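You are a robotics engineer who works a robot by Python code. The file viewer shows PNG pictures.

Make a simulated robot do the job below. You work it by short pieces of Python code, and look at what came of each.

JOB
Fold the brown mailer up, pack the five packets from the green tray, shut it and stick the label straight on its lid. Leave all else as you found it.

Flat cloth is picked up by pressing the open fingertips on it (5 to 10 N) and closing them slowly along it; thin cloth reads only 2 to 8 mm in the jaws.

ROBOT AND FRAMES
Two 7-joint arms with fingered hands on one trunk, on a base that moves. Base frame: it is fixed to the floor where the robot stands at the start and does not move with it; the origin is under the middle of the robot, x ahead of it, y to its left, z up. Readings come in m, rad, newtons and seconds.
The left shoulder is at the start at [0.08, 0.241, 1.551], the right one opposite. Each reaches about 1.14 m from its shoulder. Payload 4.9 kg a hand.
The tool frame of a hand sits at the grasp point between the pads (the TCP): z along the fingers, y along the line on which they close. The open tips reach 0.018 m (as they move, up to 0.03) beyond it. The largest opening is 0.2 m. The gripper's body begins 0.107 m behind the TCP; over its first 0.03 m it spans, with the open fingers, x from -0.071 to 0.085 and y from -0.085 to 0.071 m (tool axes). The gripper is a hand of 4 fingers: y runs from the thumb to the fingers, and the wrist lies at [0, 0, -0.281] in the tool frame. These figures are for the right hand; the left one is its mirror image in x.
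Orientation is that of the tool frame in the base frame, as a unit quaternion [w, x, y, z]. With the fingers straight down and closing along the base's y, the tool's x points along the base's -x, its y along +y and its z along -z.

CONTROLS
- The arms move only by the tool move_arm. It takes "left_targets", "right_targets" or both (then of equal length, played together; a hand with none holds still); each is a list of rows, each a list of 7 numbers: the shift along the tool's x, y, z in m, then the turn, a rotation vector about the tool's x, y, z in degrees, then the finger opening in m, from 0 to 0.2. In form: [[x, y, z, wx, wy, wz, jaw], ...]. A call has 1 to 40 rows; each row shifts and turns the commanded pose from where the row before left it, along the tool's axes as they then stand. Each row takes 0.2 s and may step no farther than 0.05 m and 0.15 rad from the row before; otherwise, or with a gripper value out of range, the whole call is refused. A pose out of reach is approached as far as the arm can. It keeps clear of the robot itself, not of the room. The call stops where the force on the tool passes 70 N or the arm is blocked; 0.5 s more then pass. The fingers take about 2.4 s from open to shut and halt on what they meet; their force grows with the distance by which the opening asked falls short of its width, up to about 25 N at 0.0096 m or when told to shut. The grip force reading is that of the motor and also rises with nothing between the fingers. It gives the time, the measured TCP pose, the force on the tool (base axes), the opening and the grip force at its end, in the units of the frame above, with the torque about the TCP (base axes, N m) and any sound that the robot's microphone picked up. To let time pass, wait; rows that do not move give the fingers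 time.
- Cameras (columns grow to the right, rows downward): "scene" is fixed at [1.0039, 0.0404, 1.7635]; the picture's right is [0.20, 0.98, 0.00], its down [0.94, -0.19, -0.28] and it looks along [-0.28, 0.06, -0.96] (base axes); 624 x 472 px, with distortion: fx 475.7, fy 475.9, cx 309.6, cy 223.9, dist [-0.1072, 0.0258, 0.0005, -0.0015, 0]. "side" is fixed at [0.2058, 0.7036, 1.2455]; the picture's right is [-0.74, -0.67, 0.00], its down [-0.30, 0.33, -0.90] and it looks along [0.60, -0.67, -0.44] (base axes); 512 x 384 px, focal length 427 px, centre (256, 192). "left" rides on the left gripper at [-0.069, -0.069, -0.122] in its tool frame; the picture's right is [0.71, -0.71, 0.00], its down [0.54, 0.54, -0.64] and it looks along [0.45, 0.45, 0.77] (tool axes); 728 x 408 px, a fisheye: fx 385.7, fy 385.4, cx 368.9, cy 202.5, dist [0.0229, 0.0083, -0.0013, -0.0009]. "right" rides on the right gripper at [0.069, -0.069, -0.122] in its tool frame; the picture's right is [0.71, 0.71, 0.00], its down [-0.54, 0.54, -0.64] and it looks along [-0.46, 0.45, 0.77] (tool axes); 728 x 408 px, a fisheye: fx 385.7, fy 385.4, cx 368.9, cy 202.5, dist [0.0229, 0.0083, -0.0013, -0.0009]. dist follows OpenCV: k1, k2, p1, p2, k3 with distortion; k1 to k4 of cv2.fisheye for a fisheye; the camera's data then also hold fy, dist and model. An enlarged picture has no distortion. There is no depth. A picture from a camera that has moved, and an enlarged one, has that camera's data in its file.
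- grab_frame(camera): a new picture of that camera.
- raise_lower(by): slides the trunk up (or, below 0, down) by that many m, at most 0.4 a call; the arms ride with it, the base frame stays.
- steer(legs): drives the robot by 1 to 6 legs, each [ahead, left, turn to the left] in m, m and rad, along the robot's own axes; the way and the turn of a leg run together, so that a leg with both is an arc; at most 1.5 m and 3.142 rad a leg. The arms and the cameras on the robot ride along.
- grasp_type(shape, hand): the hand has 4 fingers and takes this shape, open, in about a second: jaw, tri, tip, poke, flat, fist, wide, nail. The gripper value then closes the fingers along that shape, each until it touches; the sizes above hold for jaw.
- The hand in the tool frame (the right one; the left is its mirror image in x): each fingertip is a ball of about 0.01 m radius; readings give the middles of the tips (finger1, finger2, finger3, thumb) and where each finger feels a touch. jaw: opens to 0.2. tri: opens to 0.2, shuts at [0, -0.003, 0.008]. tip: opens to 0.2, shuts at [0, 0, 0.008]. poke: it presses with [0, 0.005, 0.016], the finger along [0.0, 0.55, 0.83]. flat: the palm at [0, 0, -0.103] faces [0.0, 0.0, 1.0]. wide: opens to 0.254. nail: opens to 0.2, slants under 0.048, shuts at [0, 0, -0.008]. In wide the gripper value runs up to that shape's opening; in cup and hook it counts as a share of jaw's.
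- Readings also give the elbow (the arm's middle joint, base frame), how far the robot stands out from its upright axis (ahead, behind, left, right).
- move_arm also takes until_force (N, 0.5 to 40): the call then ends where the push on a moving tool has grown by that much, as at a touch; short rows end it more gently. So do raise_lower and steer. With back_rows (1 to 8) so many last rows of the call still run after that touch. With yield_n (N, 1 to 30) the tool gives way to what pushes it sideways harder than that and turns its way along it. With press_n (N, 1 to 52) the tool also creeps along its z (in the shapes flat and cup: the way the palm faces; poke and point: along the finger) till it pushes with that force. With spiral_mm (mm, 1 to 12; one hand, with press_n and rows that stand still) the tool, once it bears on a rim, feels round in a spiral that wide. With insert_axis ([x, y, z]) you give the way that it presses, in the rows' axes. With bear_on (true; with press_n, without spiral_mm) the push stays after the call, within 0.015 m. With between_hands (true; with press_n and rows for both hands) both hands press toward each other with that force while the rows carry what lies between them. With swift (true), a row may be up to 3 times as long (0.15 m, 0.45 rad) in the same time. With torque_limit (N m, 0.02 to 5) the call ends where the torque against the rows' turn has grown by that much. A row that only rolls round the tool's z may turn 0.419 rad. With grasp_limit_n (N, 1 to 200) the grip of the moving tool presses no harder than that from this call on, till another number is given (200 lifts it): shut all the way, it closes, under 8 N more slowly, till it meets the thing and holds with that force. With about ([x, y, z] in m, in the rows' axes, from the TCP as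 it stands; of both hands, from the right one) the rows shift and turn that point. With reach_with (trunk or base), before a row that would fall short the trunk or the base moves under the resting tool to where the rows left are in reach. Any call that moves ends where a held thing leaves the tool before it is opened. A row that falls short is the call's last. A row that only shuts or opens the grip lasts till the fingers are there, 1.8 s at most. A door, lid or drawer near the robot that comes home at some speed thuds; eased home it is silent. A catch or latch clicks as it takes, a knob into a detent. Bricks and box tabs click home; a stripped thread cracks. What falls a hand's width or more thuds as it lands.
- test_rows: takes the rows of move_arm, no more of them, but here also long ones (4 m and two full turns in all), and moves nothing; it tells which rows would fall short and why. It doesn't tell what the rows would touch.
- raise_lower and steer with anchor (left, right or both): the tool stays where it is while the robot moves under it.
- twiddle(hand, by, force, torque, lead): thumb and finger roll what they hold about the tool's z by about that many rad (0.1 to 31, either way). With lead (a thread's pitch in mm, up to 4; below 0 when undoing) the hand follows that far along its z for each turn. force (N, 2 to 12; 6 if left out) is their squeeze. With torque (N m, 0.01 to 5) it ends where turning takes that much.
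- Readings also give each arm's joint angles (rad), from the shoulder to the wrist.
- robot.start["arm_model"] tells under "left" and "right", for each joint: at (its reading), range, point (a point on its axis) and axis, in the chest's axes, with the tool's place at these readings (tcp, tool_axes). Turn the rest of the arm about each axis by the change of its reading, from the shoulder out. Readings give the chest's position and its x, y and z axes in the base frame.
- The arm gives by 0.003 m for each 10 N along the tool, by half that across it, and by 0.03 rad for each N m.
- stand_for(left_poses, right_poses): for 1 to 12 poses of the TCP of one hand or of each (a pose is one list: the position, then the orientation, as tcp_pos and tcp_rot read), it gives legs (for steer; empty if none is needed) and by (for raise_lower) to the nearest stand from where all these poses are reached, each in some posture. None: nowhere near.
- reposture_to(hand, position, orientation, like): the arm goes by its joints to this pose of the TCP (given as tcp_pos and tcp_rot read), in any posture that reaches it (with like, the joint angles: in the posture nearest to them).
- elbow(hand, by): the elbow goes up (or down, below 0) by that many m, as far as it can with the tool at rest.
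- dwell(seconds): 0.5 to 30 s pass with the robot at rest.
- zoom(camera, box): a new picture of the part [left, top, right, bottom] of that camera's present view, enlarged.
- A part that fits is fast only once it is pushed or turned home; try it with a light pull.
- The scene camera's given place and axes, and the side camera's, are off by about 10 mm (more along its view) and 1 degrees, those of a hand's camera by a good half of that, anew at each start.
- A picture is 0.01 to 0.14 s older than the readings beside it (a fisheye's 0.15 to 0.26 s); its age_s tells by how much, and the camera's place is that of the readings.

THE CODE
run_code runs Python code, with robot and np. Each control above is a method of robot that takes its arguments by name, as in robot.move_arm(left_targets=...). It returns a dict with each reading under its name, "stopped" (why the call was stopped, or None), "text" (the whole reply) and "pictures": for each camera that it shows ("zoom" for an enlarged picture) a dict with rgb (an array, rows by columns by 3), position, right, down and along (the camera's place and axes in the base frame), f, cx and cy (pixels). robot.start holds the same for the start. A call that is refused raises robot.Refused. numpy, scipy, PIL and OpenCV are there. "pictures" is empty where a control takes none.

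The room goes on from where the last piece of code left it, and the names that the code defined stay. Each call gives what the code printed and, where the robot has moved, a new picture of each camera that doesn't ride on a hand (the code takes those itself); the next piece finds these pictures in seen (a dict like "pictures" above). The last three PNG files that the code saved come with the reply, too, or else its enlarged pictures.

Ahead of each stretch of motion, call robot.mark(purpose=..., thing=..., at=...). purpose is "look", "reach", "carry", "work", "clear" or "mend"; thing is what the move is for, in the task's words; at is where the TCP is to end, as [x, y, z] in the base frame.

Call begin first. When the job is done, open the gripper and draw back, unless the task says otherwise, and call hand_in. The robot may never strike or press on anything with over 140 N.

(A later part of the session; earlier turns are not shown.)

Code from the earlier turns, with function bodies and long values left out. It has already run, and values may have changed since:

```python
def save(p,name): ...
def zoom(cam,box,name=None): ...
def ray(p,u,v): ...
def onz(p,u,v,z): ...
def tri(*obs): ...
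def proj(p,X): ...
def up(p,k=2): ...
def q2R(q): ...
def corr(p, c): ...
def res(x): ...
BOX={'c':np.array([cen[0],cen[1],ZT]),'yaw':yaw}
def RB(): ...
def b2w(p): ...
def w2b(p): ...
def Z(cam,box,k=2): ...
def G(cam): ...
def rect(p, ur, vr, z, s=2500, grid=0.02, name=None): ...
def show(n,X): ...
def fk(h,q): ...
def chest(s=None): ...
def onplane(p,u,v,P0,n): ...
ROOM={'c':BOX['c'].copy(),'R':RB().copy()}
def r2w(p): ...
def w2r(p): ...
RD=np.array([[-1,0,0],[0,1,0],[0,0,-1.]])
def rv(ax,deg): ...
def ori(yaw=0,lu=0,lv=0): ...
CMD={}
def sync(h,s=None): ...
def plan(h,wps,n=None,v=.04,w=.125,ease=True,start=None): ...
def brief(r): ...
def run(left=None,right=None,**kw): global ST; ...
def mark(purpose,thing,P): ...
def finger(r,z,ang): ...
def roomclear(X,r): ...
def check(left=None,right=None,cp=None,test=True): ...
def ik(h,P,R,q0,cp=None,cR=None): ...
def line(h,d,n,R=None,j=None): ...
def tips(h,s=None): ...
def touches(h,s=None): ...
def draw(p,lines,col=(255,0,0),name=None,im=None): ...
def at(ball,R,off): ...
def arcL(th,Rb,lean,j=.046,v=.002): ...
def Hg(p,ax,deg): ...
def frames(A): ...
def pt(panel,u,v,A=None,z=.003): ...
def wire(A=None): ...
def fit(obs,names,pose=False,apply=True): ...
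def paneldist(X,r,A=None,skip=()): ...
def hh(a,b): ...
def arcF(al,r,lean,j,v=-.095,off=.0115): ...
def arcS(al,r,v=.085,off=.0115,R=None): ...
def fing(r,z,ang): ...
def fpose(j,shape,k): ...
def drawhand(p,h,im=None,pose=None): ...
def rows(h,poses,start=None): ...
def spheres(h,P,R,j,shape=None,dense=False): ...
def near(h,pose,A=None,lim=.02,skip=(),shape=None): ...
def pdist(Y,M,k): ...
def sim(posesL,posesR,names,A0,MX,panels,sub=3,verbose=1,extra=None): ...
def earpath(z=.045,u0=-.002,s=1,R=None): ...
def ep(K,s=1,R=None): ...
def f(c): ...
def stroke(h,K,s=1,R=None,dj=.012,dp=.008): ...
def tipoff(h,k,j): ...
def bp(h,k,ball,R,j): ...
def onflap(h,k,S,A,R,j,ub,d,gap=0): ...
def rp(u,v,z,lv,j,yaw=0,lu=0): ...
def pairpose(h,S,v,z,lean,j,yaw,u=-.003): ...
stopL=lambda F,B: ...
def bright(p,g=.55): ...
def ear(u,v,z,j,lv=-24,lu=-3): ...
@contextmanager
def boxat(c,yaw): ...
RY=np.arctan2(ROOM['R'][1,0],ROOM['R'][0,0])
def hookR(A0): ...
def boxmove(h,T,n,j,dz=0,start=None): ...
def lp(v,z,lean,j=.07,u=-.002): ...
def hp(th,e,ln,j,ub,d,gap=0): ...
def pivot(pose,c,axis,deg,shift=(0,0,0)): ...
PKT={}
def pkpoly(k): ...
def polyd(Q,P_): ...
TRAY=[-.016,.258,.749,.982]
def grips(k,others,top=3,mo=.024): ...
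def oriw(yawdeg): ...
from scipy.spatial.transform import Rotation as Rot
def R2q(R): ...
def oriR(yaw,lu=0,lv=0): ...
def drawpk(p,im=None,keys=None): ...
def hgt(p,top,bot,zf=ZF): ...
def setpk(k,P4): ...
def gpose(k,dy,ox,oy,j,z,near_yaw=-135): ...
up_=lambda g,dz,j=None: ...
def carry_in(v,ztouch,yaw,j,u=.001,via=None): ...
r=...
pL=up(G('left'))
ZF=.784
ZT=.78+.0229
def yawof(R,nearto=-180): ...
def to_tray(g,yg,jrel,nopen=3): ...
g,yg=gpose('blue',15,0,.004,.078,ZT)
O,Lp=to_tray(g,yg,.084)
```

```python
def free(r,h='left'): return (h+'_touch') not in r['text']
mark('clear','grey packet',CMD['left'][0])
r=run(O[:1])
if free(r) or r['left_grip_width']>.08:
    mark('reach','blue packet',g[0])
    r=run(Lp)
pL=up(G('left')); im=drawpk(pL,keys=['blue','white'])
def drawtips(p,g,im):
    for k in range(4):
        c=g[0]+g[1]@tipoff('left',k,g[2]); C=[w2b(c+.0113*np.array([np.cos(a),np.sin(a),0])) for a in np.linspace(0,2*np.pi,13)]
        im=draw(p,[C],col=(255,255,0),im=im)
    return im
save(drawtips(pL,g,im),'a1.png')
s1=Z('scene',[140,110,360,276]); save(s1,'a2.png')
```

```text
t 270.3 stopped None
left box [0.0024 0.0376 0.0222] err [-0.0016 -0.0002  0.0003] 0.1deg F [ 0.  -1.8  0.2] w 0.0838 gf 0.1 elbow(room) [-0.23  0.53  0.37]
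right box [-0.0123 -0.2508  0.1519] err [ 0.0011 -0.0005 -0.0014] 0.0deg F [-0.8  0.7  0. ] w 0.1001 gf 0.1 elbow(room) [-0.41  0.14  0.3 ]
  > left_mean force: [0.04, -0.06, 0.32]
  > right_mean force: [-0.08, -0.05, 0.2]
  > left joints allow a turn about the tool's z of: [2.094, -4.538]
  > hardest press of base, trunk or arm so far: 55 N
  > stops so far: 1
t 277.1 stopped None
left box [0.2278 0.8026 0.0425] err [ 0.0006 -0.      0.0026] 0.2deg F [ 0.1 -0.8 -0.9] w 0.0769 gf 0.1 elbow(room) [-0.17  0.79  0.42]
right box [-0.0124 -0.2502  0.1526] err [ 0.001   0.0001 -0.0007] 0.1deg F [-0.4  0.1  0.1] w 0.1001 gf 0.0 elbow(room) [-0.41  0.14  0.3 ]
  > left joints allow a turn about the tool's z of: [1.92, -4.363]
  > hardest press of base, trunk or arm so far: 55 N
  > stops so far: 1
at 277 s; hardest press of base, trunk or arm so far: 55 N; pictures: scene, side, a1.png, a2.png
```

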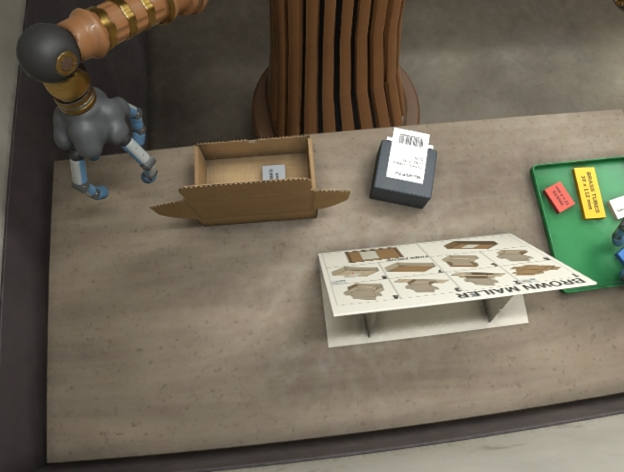

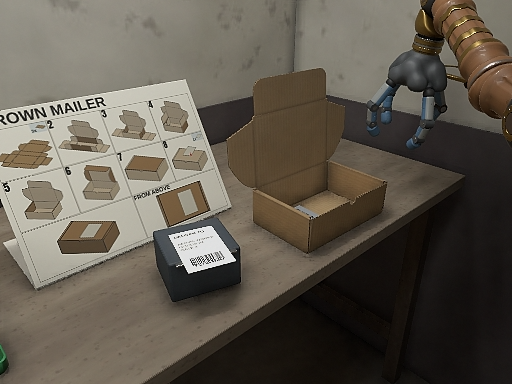

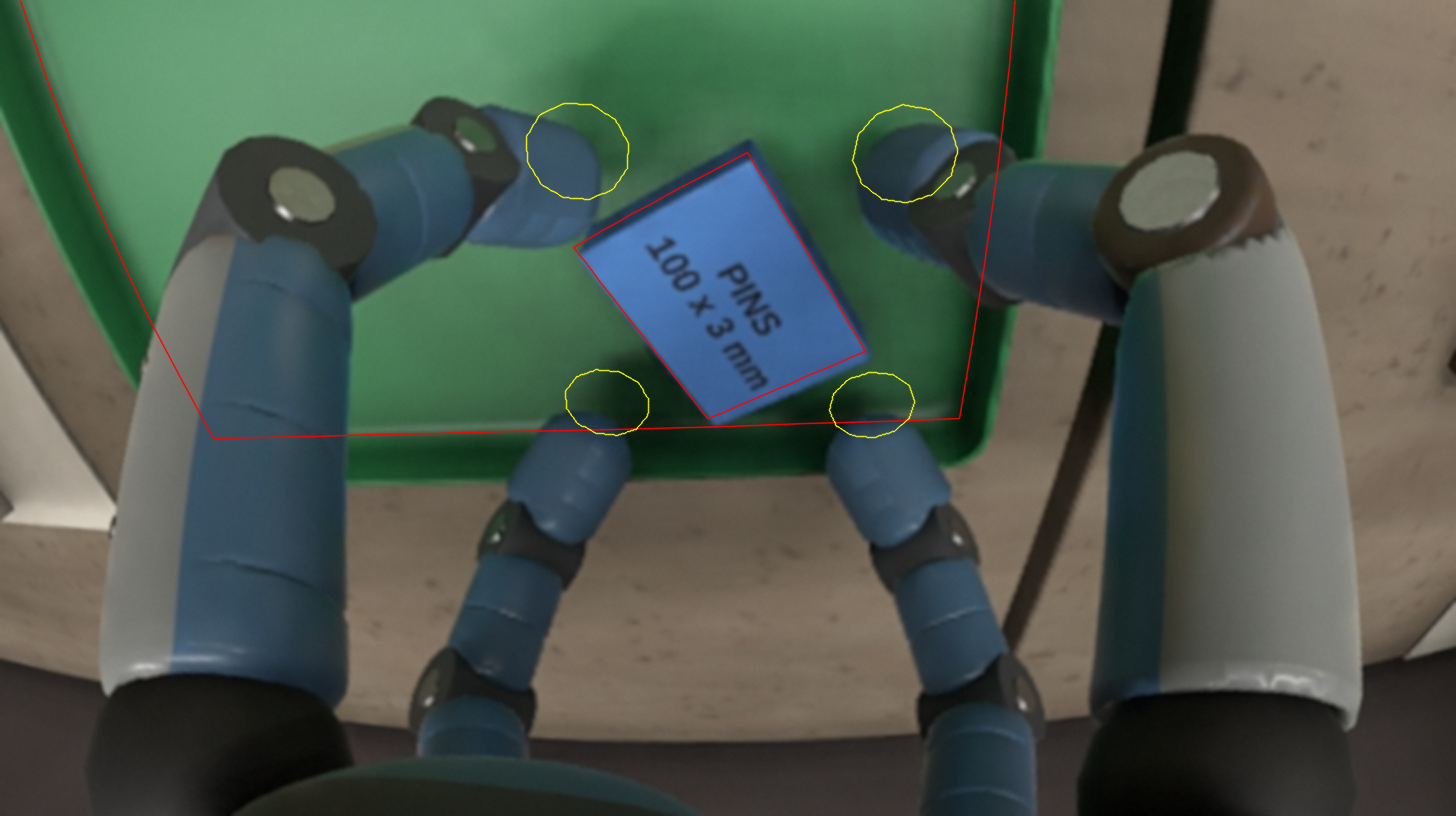

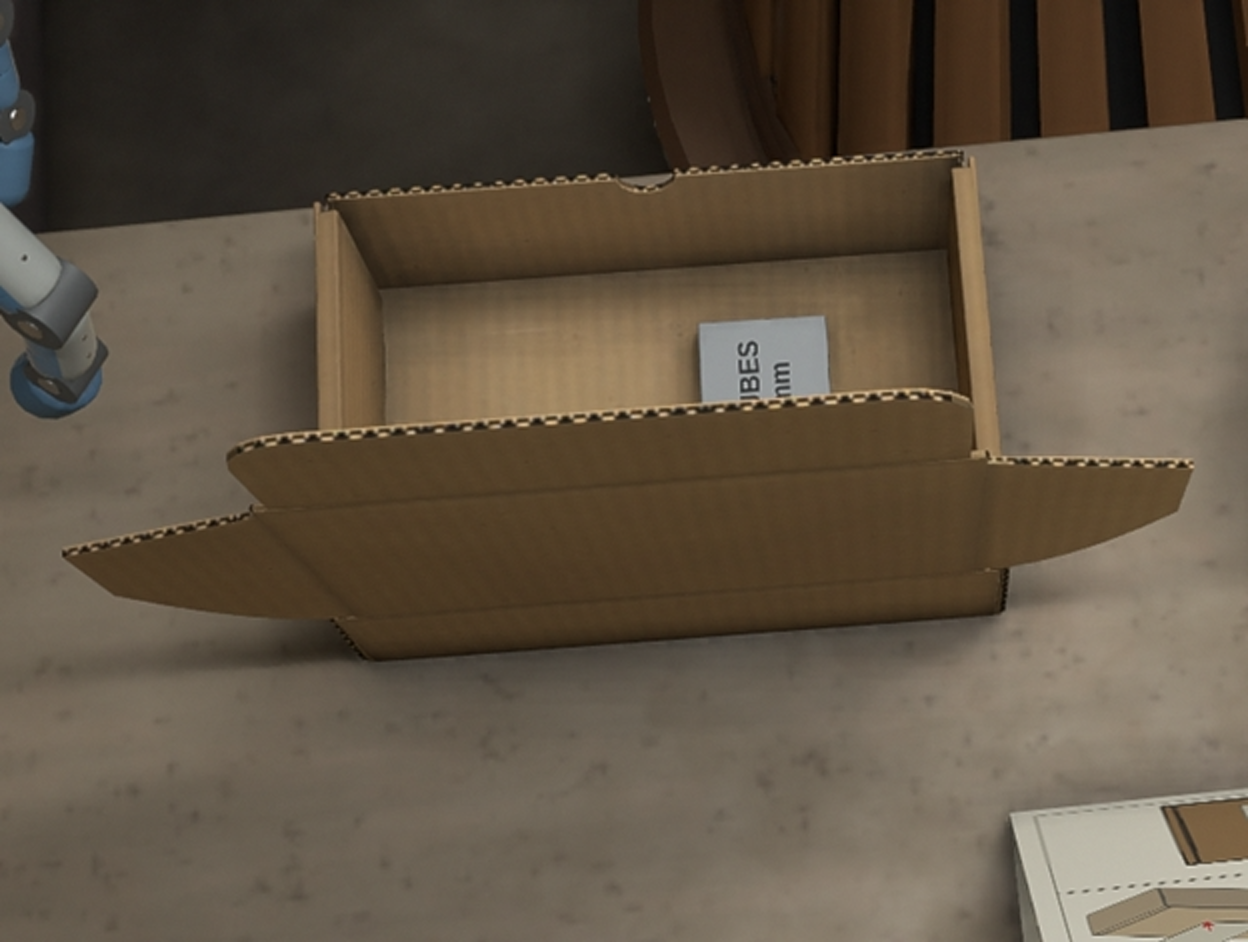

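```python
def grasp(name,dest,lim=8,jc=.02,depth=.021):
    r=run(line('left',[0,0,-depth],5),until_force=2.5)
    z=r['left_tcp_pos'][2]-.78; print('touch z',round(z,4))
    if z>.0245: print('stopped high'); return False
    r=run(line('left',[0,0,0],1,j=jc),grasp_limit_n=lim,press_n=2); print(r['left_fingertips'])
    globals()['ZG']=r['left_tcp_pos'][2]-ZF
    if r['left_grip_width']<.035 or r['left_gripper_force']<lim*.6: print('no hold'); return False
    mark('carry',name,dest); P0,R0,j0=CMD['left']
    r=run([(P0+[0,0,z],R0,j0) for z in(.006,.016,.03)]); print(r['left_fingertips']); return True
ok=grasp('blue packet',b2w([.001,-.042,.022]))
pL=up(G('left')); save(pL,'a1.png')
```

```text
t 278.9 stopped stopped in row 5 (left hand): the force on the tool changed by as much as was asked; the commanded pose now lies on the row's line, as far along as the tool got
left box [0.2271 0.8033 0.0233] err [0. 0. 0.] 0.0deg F [-0.8  0.1  0.6] w 0.0771 gf 0.0 elbow(room) [-0.17  0.79  0.43]
right box [-0.0123 -0.2501  0.1526] err [ 0.0011  0.0002 -0.0007] 0.1deg F [ 0.6 -0.4  0. ] w 0.1001 gf 0.1 elbow(room) [-0.41  0.14  0.3 ]
  > left_touch: [-, [0.0005, 0.0477, 0.0192], [0.0664, 0.0051, 0.0024], -]
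  > left joints allow a turn about the tool's z of: [1.92, -4.363]
  > hardest press of base, trunk or arm so far: 55 N
  > stops so far: 1
  > stopped in row 5 (left hand): the force on the tool changed by as much as was asked; the commanded pose now lies on the row's line, as far along as the tool got
touch z 0.0233
t 280.4 stopped None
left box [0.2266 0.8044 0.0242] err [0. 0. 0.] 0.0deg F [-0.1 -0.5 -1.1] w 0.0465 gf 8.3 elbow(room) [-0.16  0.79  0.43]
right box [-0.0125 -0.2502  0.1527] err [ 0.0009  0.0001 -0.0006] 0.1deg F [0.4 0.9 0.2] w 0.1001 gf 0.0 elbow(room) [-0.41  0.14  0.3 ]
  > left_touch: [[-0.0304, 0.0016, 0.008], [0.0028, 0.0251, 0.008], [0.0322, -0.003, 0.008], [-0.0026, -0.0224, 0.0085]]
  > left joints allow a turn about the tool's z of: [1.92, -4.363]
  > hardest press of base, trunk or arm so far: 55 N
  > stops so far: 1
[[-0.0379, -0.0002, 0.0077], [-0.0003, 0.0325, 0.0082], [0.0381, -0.001, 0.008], [0.0002, -0.0291, 0.0081]]
t 281.5 stopped None
left box [0.2258 0.8043 0.0531] err [-0.0008  0.     -0.0011] 0.1deg F [-0.7  0.3 -1.1] w 0.0461 gf 8.1 elbow(room) [-0.18  0.79  0.42]
right box [-0.0125 -0.2501  0.1527] err [ 0.0009  0.0002 -0.0006] 0.1deg F [0.1 0.5 0.5] w 0.1001 gf 0.2 elbow(room) [-0.41  0.14  0.3 ]
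  > left_touch: [[-0.0304, 0.0008, 0.0091], [0.0002, 0.0253, 0.0084], [0.0303, -0.0016, 0.0077], [-0.0017, -0.0218, 0.0082]]
  > left joints allow a turn about the tool's z of: [1.92, -4.363]
  > hardest press of base, trunk or arm so far: 55 N
  > stops so far: 1
[[-0.0377, -0.0003, 0.0087], [-0.0013, 0.032, 0.0083], [0.0384, 0.0, 0.0077], [0.0002, -0.0291, 0.0081]]
at 282 s; hardest press of base, trunk or arm so far: 55 N; pictures: scene, side, a1.png
```

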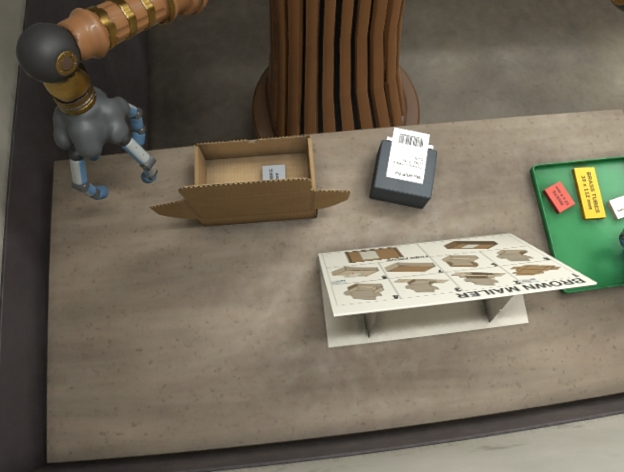

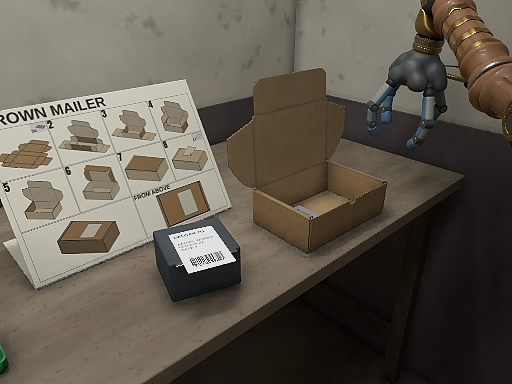

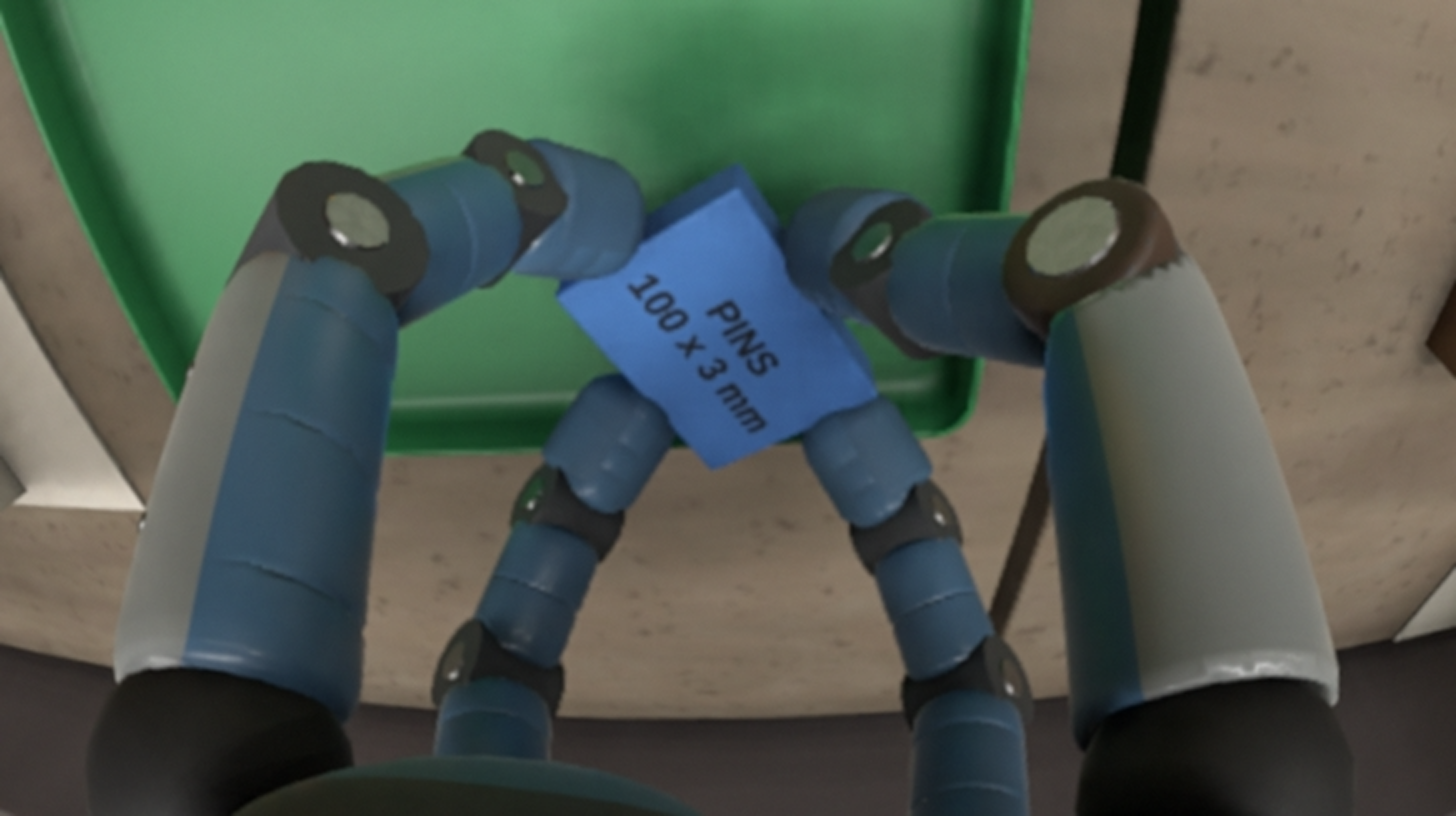

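```python
Lp=carry_in(-.038,.003+ZG,-225,.02,u=0)
for i,p in enumerate(Lp):
    n_=near('left',(p[0],p[1],.058),lim=.012)
    if n_: print(i,np.round(w2b(p[0]),3),n_)
check(Lp,None,test=False)
r=run(Lp)
if not r['stopped']: r=run(line('left',[0,0,-.0105],3),until_force=2)
pL=up(G('left')); save(pL,'a1.png')
def pathclear(k,dy,ox,oy,j,others):
    p=PKT[k]; c=w2r(p['c'])[:2]; a=np.radians(p['a'])-RY; Pk=pkpoly(k); e1=np.array([np.cos(a),np.sin(a)]); e2=np.array([-e1[1],e1[0]]); h=c+ox*e1+oy*e2
    out=[]; 
    for i in range(4):
        d=np.array([np.cos(a+np.radians(dy+90*i)),np.sin(a+np.radians(dy+90*i))]); rs=np.arange(j/2+.01,.015,-.001); T=h+rs[:,None]*d; dd=polyd(T,Pk); n=np.argmax(dd<.0105); T=T[:n+1]
        cl=min([polyd(T,pkpoly(o)).min() for o in others]+[(T[:,0]-TRAY[0]).min(),(TRAY[1]-T[:,0]).min(),(T[:,1]-TRAY[2]).min(),(TRAY[3]-T[:,1]).min()])-.0113
        out.append((round(dd[0]-.0113,4),round(cl,4),round(rs[n],3),np.round([(T[-1]-c)@e1,(T[-1]-c)@e2],3).tolist()))
    return out
for a in[(35,.02,0,.132),(35,.024,-.004,.12),(40,.028,-.002,.12),(45,.034,-.002,.108),(45,.038,0,.108),(40,.032,-.002,.11)]:
    print(a); [print('    ',tuple(x if isinstance(x,list) else float(x) for x in o)) for o in pathclear('yellow',*a,['white','red'])]
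```

```text
30 [ 0.    -0.038  0.031] {'base': (0.009, 'f1tip'), 'mR': (0.008, 'f2pip'), 'iR': (0.008, 'f2pip')}
rows 31 {('left', 'table'): (0.012, 30), 'hands': (0.057, 28)}
  q end {'left': array([-1.03,  0.57, -0.  ,  0.9 ,  0.  , -1.47, -1.45]), 'right': array([ 0.87, -0.07,  0.  ,  2.06,  0.13, -1.86, -1.78])}
t 288.3 stopped None
left box [ 0.0005 -0.0408  0.0325] err [ 0.0002 -0.0029  0.0013] 0.2deg F [-0.7 -0.8 -0.9] w 0.0457 gf 8.2 elbow(room) [-0.21  0.46  0.41]
right box [-0.0118 -0.2512  0.1519] err [ 0.0015 -0.001  -0.0014] 0.0deg F [ 0.3 -0.9  0.3] w 0.1001 gf 0.1 elbow(room) [-0.41  0.14  0.3 ]
  > left_touch: [[-0.0302, 0.0009, 0.0091], [0.0001, 0.0238, 0.0081], [0.031, -0.0006, 0.0086], [-0.0009, -0.0217, 0.0078]]
  > left joints allow a turn about the tool's z of: [1.92, -4.538]
  > hardest press of base, trunk or arm so far: 55 N
  > stops so far: 1
t 289.6 stopped stopped in row 3 (left hand): the force on the tool changed by as much as was asked; the commanded pose now lies on the row's line, as far along as the tool got
left box [ 0.0003 -0.0404  0.0254] err [0. 0. 0.] 0.0deg F [ 0.2 -0.8 -1.2] w 0.0465 gf 7.9 elbow(room) [-0.22  0.45  0.41]
right box [-0.0117 -0.2514  0.1517] err [ 0.0016 -0.0012 -0.0016] 0.0deg F [ 0.7 -0.  -0.8] w 0.1001 gf 0.1 elbow(room) [-0.41  0.14  0.3 ]
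  > left_touch: [[-0.0296, 0.0011, 0.0088], [0.0003, 0.0235, 0.0081], [0.0312, -0.0007, 0.0079], [-0.0008, -0.0215, 0.0068]]
  > left joints allow a turn about the tool's z of: [1.92, -4.538]
  > hardest press of base, trunk or arm so far: 55 N
  > stops so far: 1
  > stopped in row 3 (left hand): the force on the tool changed by as much as was asked; the commanded pose now lies on the row's line, as far along as the tool got
(35, 0.02, 0, 0.132)
     (0.0185, 0.005, 0.056, [0.066, 0.032])
     (0.0264, 0.016, 0.042, [-0.004, 0.034])
     (0.0077, 0.0153, 0.061, [-0.03, -0.035])
     (0.0266, 0.0101, 0.042, [0.044, -0.034])
(35, 0.024, -0.004, 0.12)
     (0.0136, 0.0106, 0.055, [0.069, 0.028])
     (0.0174, 0.0148, 0.047, [-0.003, 0.035])
     (0.0082, 0.0111, 0.054, [-0.02, -0.035])
     (0.0258, 0.0112, 0.037, [0.045, -0.034])
(40, 0.028, -0.002, 0.12)
     (0.0177, 0.0058, 0.051, [0.067, 0.031])
     (0.0157, 0.0147, 0.048, [-0.003, 0.035])
     (0.0111, 0.0054, 0.051, [-0.011, -0.035])
     (0.0226, 0.0205, 0.043, [0.056, -0.035])
(45, 0.034, -0.002, 0.108)
     (0.0161, 0.0045, 0.047, [0.067, 0.031])
     (0.0074, 0.0146, 0.052, [-0.003, 0.035])
     (0.0114, -0.0006, 0.046, [0.001, -0.035])
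     (0.0189, 0.0299, 0.044, [0.065, -0.033])
(45, 0.038, 0, 0.108)
     (0.0204, 0.0059, 0.042, [0.068, 0.03])
     (0.0094, 0.0088, 0.049, [0.003, 0.035])
     (0.0094, -0.0004, 0.049, [0.003, -0.035])
     (0.0204, 0.0336, 0.042, [0.068, -0.03])
(40, 0.032, -0.002, 0.11)
     (0.0159, 0.0084, 0.048, [0.069, 0.029])
     (0.0119, 0.0108, 0.048, [0.001, 0.035])
     (0.0079, 0.0052, 0.051, [-0.007, -0.035])
     (0.0195, 0.0241, 0.043, [0.06, -0.035])
at 290 s; hardest press of base, trunk or arm so far: 55 N; pictures: scene, side, a1.png
```

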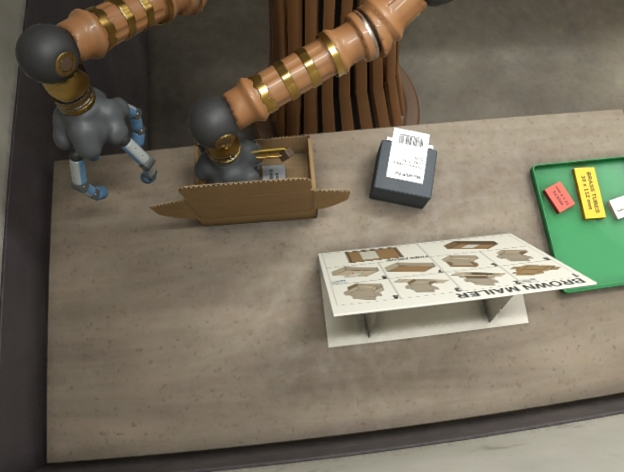

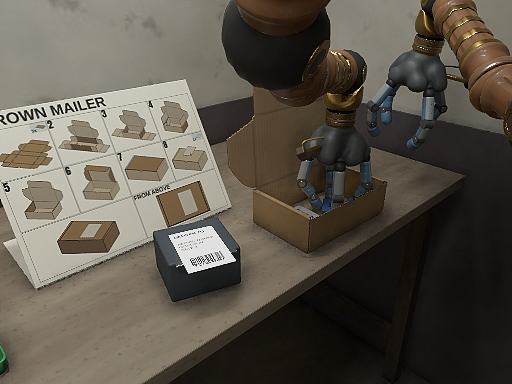

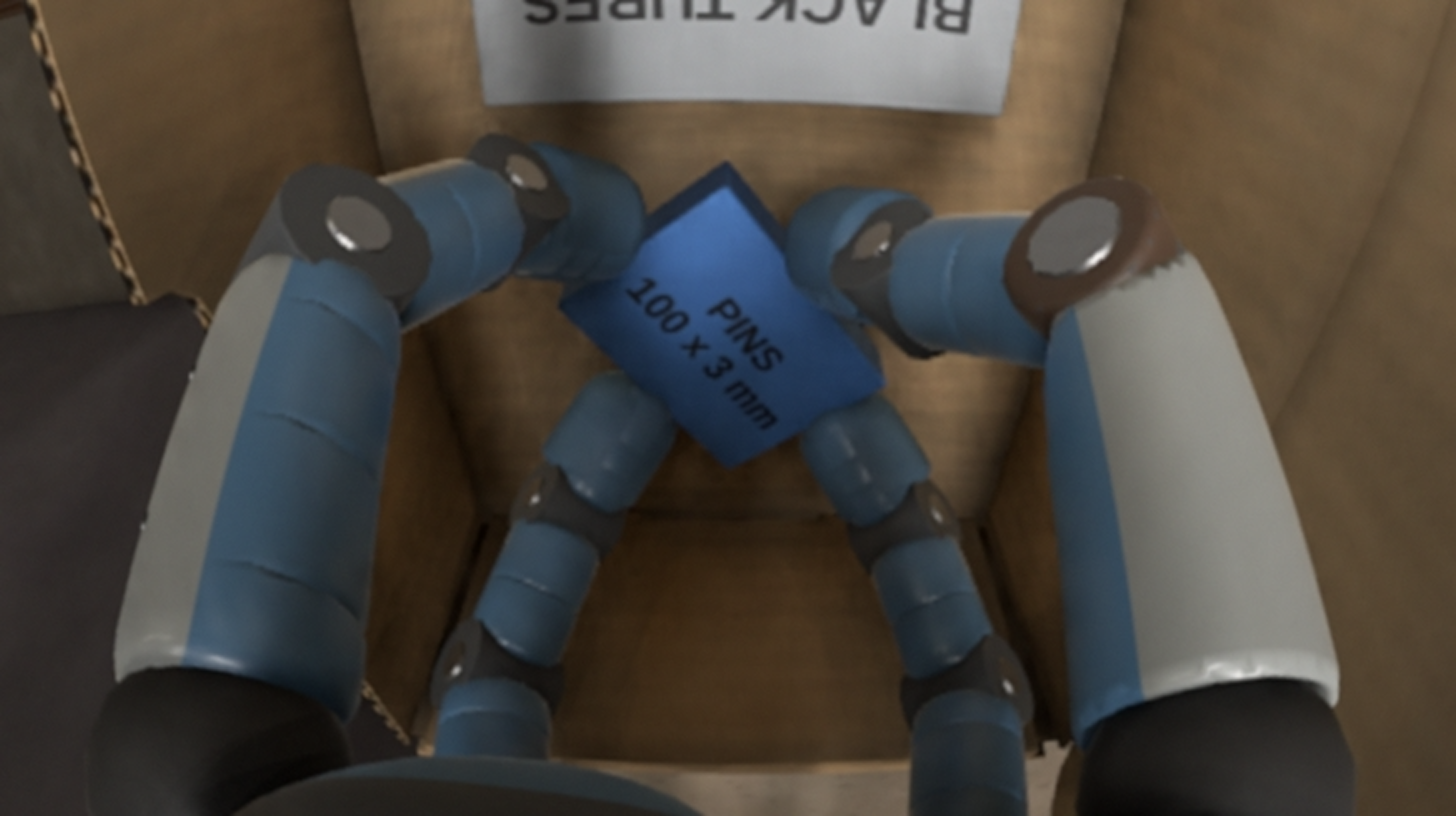

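```python
print(pathclear('yellow',35,.02,-.002,.128,['white','red']))
g,yg=gpose('yellow',35,.02,-.002,.128,ZT); print(yg)
O,Lp=to_tray(g,yg,.069)
for i,p in enumerate(O[:1]+Lp):
    n_=near('left',p,lim=.008)
    if n_: print(i,np.round(w2b(p[0]),3),n_)
check(O+Lp,None,test=False)
mark('clear','blue packet',CMD['left'][0])
r=run(O[:1])
if free(r):
    mark('reach','yellow packet',g[0]); r=run(Lp)
pL=up(G('left')); save(drawtips(pL,g,drawpk(pL,keys=['yellow','white','red'])),'a1.png')
s1=Z('scene',[140,110,360,276]); save(s1,'a2.png')
```

```text
[(np.float64(0.0153), np.float64(0.0067), np.float64(0.057), [0.067, 0.031]), (np.float64(0.0227), np.float64(0.0175), np.float64(0.045), [-0.006, 0.035]), (np.float64(0.0085), np.float64(0.0138), np.float64(0.057), [-0.027, -0.035]), (np.float64(0.0268), np.float64(0.0089), np.float64(0.04), [0.043, -0.035])]
-147.24003009598556
0 [ 0.    -0.04   0.025] {'base': (0.003, 'f1tip'), 'eBR': (0.007, 'f3pip'), 'eFR': (0.007, 'f2pip'), 'mR': (0.003, 'f2pip'), 'iR': (0.003, 'f2pip')}
rows 30 {('left', 'table'): (0.006, 0), ('left', 'printer'): (0.036, 18), 'hands': (0.06, 4)}
  q end {'left': array([ 0.29,  0.25,  0.02,  1.4 , -0.  , -1.65, -1.41]), 'right': array([ 0.86, -0.08,  0.  ,  2.06,  0.12, -1.85, -1.77])}
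t 291.6 stopped None
left box [ 0.0003 -0.0394  0.0246] err [ 0.0002  0.0009 -0.0008] 0.1deg F [ 0.1 -0.5 -0.4] w 0.0687 gf 0.1 elbow(room) [-0.21  0.46  0.41]
right box [-0.0118 -0.2513  0.1518] err [ 0.0015 -0.0011 -0.0015] 0.0deg F [ 0.5 -0.4 -0.7] w 0.1001 gf 0.1 elbow(room) [-0.41  0.14  0.3 ]
  > left_mean force: [0.01, 0.14, -0.09]
  > right_mean force: [-0.11, 0.13, 0.03]
  > left joints allow a turn about the tool's z of: [1.92, -4.538]
  > hardest press of base, trunk or arm so far: 55 N
  > stops so far: 1
t 298.1 stopped None
left box [0.0921 0.734  0.0381] err [ 0.0012  0.0007 -0.0018] 0.2deg F [ 0.1 -0.1  0.3] w 0.1283 gf 0.1 elbow(room) [-0.32  0.72  0.33]
right box [-0.0135 -0.2515  0.1521] err [-0.0002 -0.0011 -0.0012] 0.0deg F [-0.3  0.7 -0.3] w 0.1001 gf 0.1 elbow(room) [-0.41  0.14  0.3 ]
  > left joints allow a turn about the tool's z of: [1.745, -4.538]
  > hardest press of base, trunk or arm so far: 55 N
  > stops so far: 1
at 298 s; hardest press of base, trunk or arm so far: 55 N; pictures: scene, side, a1.png, a2.png
```

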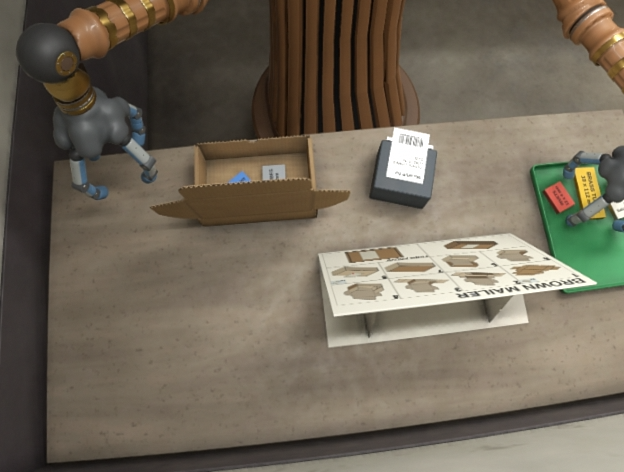

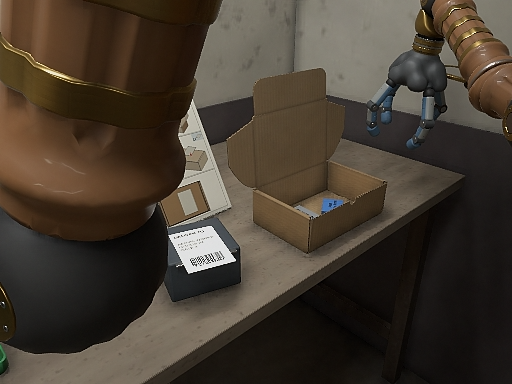

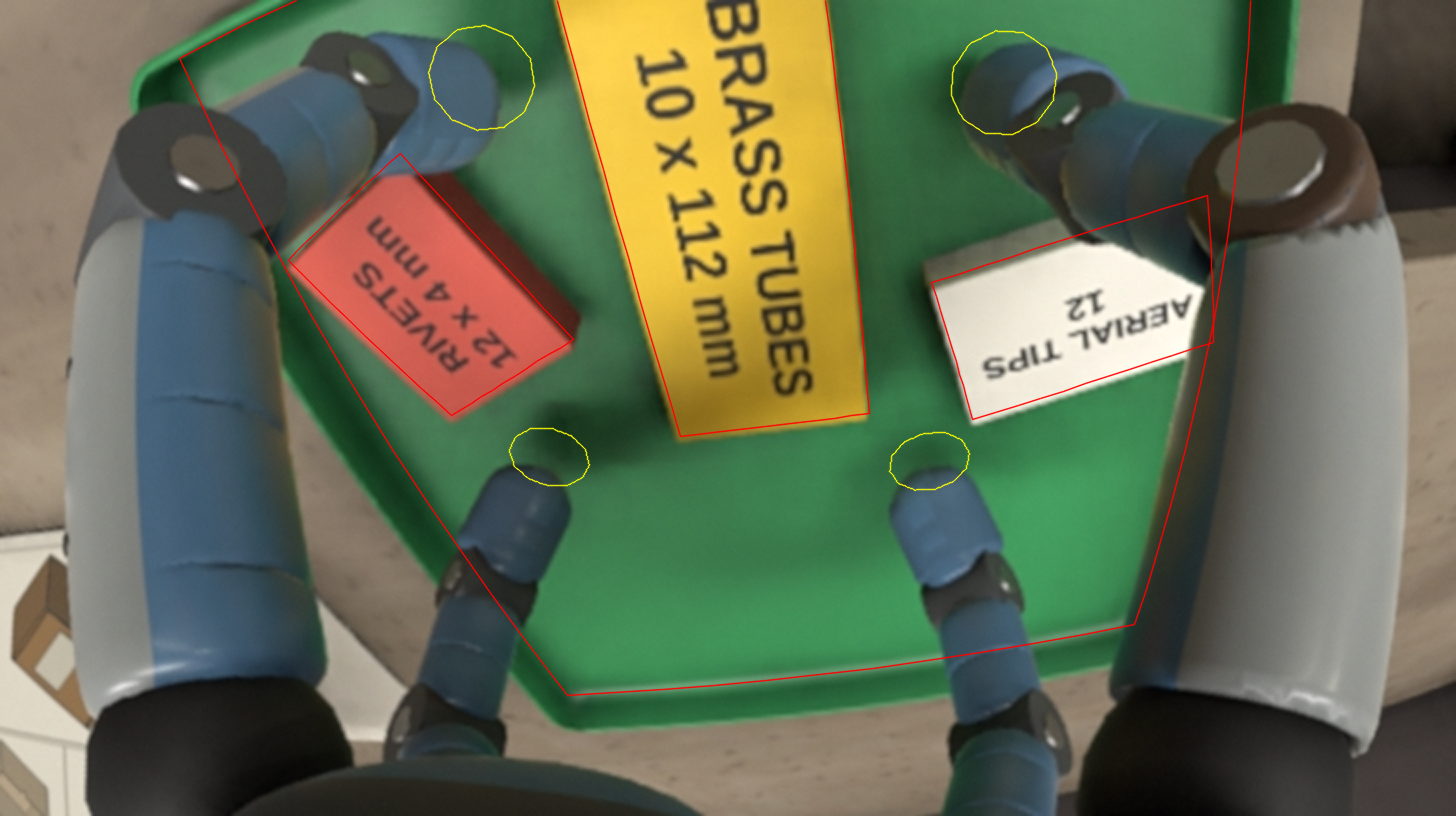

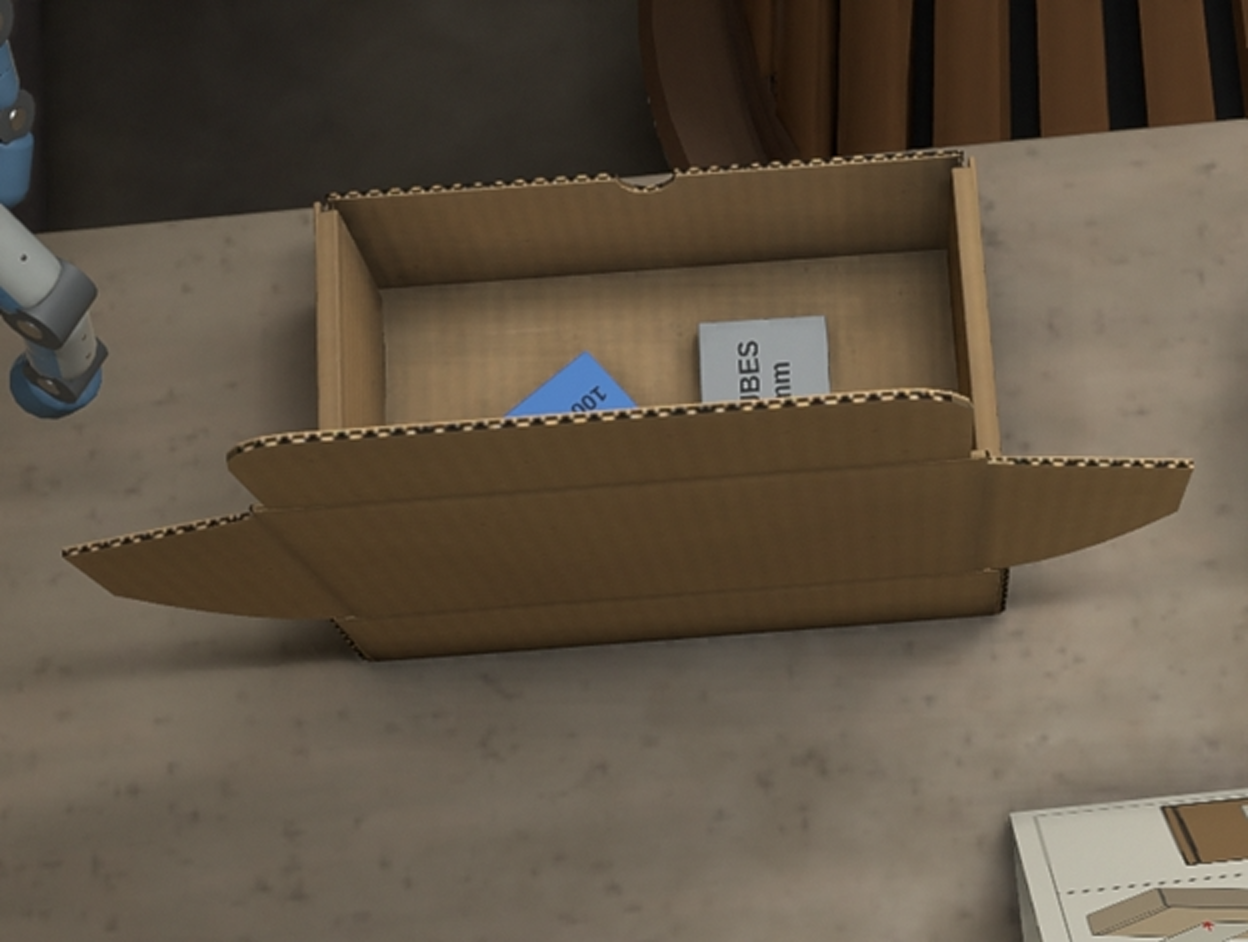

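```python
r=run(line('left',[0,0,-.0205],5),until_force=2.5)
z=r['left_tcp_pos'][2]-.78; print(z)
if z<.0245:
    r=run(line('left',[0,0,0],1,j=.04),grasp_limit_n=8,press_n=2); print(r['left_fingertips']); ZG=r['left_tcp_pos'][2]-ZF
pL=up(G('left')); save(drawpk(pL,keys=['yellow','white','red']),'a1.png')
```

```text
t 299.7 stopped stopped in row 5 (left hand): the force on the tool changed by as much as was asked; the commanded pose now lies on the row's line, as far along as the tool got
left box [0.0932 0.734  0.0238] err [0. 0. 0.] 0.0deg F [-1.   0.2  0.6] w 0.1287 gf 0.1 elbow(room) [-0.32  0.72  0.33]
right box [-0.0132 -0.2514  0.1521] err [ 0.0001 -0.001  -0.0012] 0.1deg F [0.6 0.9 0. ] w 0.1001 gf 0.1 elbow(room) [-0.41  0.14  0.3 ]
  > left joints allow a turn about the tool's z of: [1.745, -4.538]
  > hardest press of base, trunk or arm so far: 55 N
  > stops so far: 1
  > stopped in row 5 (left hand): the force on the tool changed by as much as was asked; the commanded pose now lies on the row's line, as far along as the tool got
0.023799999999999932
t 302.3 stopped None
left box [0.093  0.7339 0.0235] err [0. 0. 0.] 0.0deg F [ 0.3 -0.4  3.9] w 0.0682 gf 7.9 elbow(room) [-0.32  0.72  0.33]
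right box [-0.0135 -0.2518  0.152 ] err [-0.0003 -0.0013 -0.0013] 0.0deg F [ 0.  -0.2 -0.9] w 0.1001 gf 0.0 elbow(room) [-0.41  0.14  0.3 ]
  > left_touch: [[-0.0439, -0.0035, 0.0093], [0.004, 0.0325, 0.0074], [0.0447, 0.0015, 0.0088], [-0.0036, -0.0368, 0.01]]
  > left joints allow a turn about the tool's z of: [1.745, -4.538]
  > hardest press of base, trunk or arm so far: 55 N
  > stops so far: 1
[[-0.0483, 0.0029, 0.0076], [-0.0007, 0.039, 0.0076], [0.0526, -0.001, 0.0081], [-0.0002, -0.0408, 0.0078]]
at 302 s; hardest press of base, trunk or arm so far: 55 N; pictures: scene, side, a1.png
```

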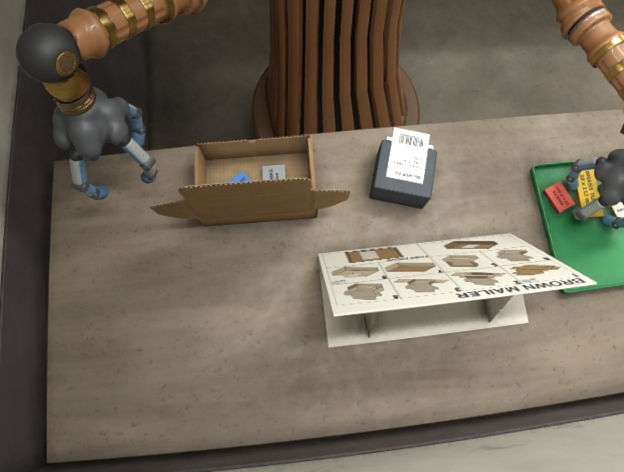

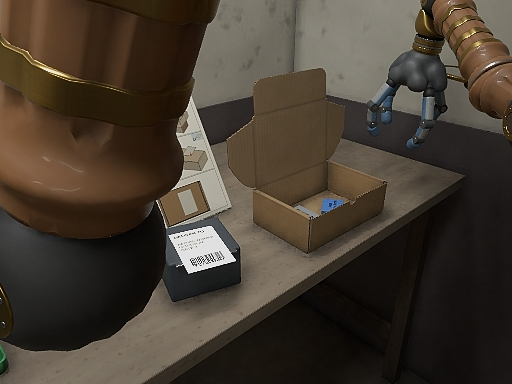

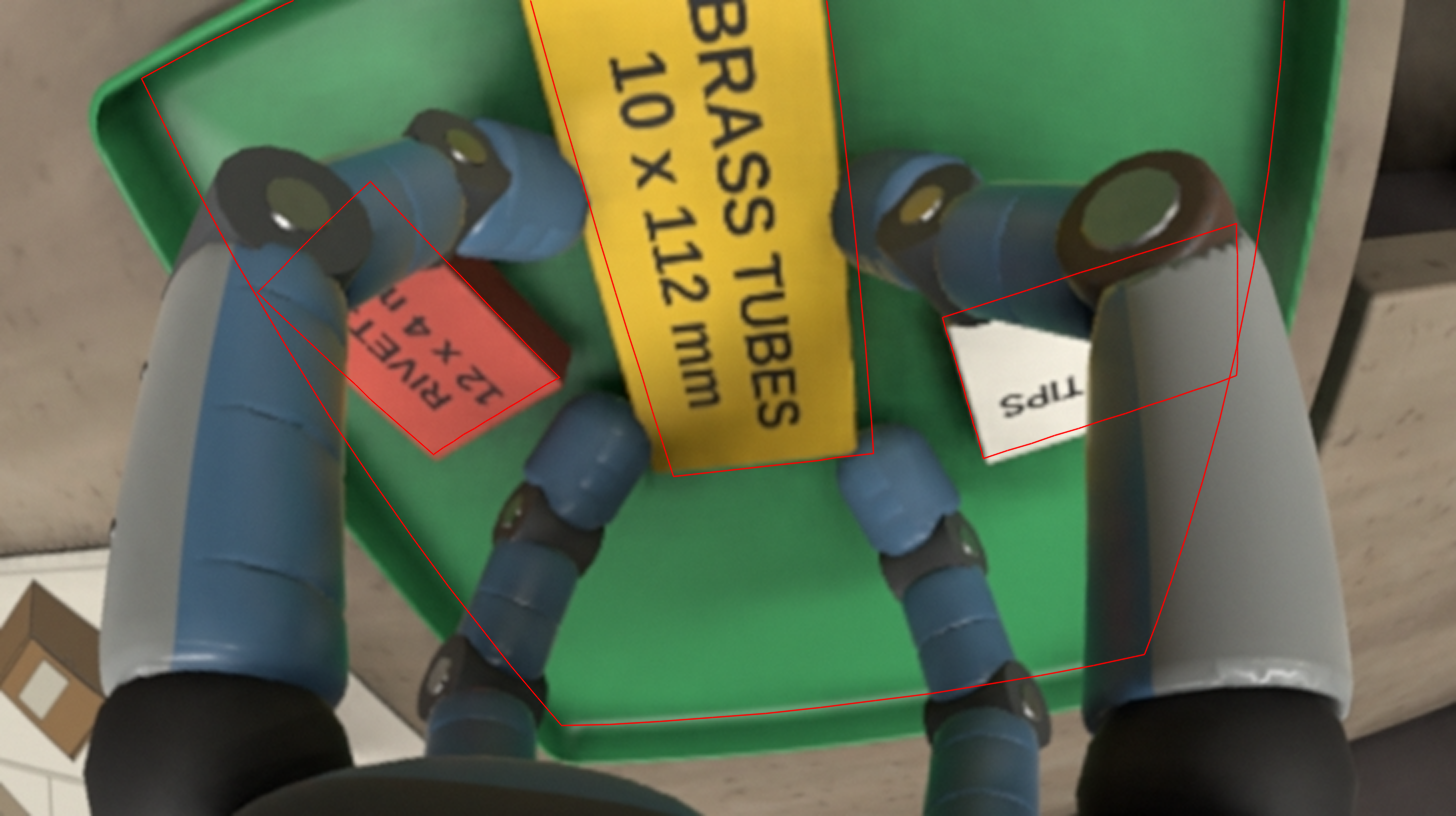

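```python
mark('carry','yellow packet',b2w([0,-.02,.036])); P0,R0,j0=CMD['left']
r=run([(P0+[0,0,z],R0,j0) for z in(.006,.016,.03)]); print(r['left_fingertips'])
pL=up(G('left')); save(pL,'a1.png')
z_=Z('scene',[510,145,624,300])
```

```text
t 303.4 stopped None
left box [0.0921 0.7336 0.0505] err [-0.0009 -0.0002 -0.003 ] 0.3deg F [-1.1  1.  -1.4] w 0.0681 gf 8.2 elbow(room) [-0.32  0.72  0.33]
right box [-0.0135 -0.2515  0.1521] err [-0.0002 -0.0011 -0.0012] 0.0deg F [ 0.3 -0.2 -0.1] w 0.1001 gf 0.1 elbow(room) [-0.41  0.14  0.3 ]
  > left_touch: [[-0.0435, -0.0038, 0.009], [0.0035, 0.0328, 0.007], [0.0437, -0.0005, 0.0074], [-0.0035, -0.0362, 0.0089]]
  > left joints allow a turn about the tool's z of: [1.745, -4.538]
  > hardest press of base, trunk or arm so far: 55 N
  > stops so far: 1
[[-0.0488, 0.0026, 0.0082], [-0.0007, 0.039, 0.0076], [0.052, 0.0006, 0.007], [0.0001, -0.0411, 0.0087]]
at 303 s; hardest press of base, trunk or arm so far: 55 N; pictures: scene, side, a1.png
```

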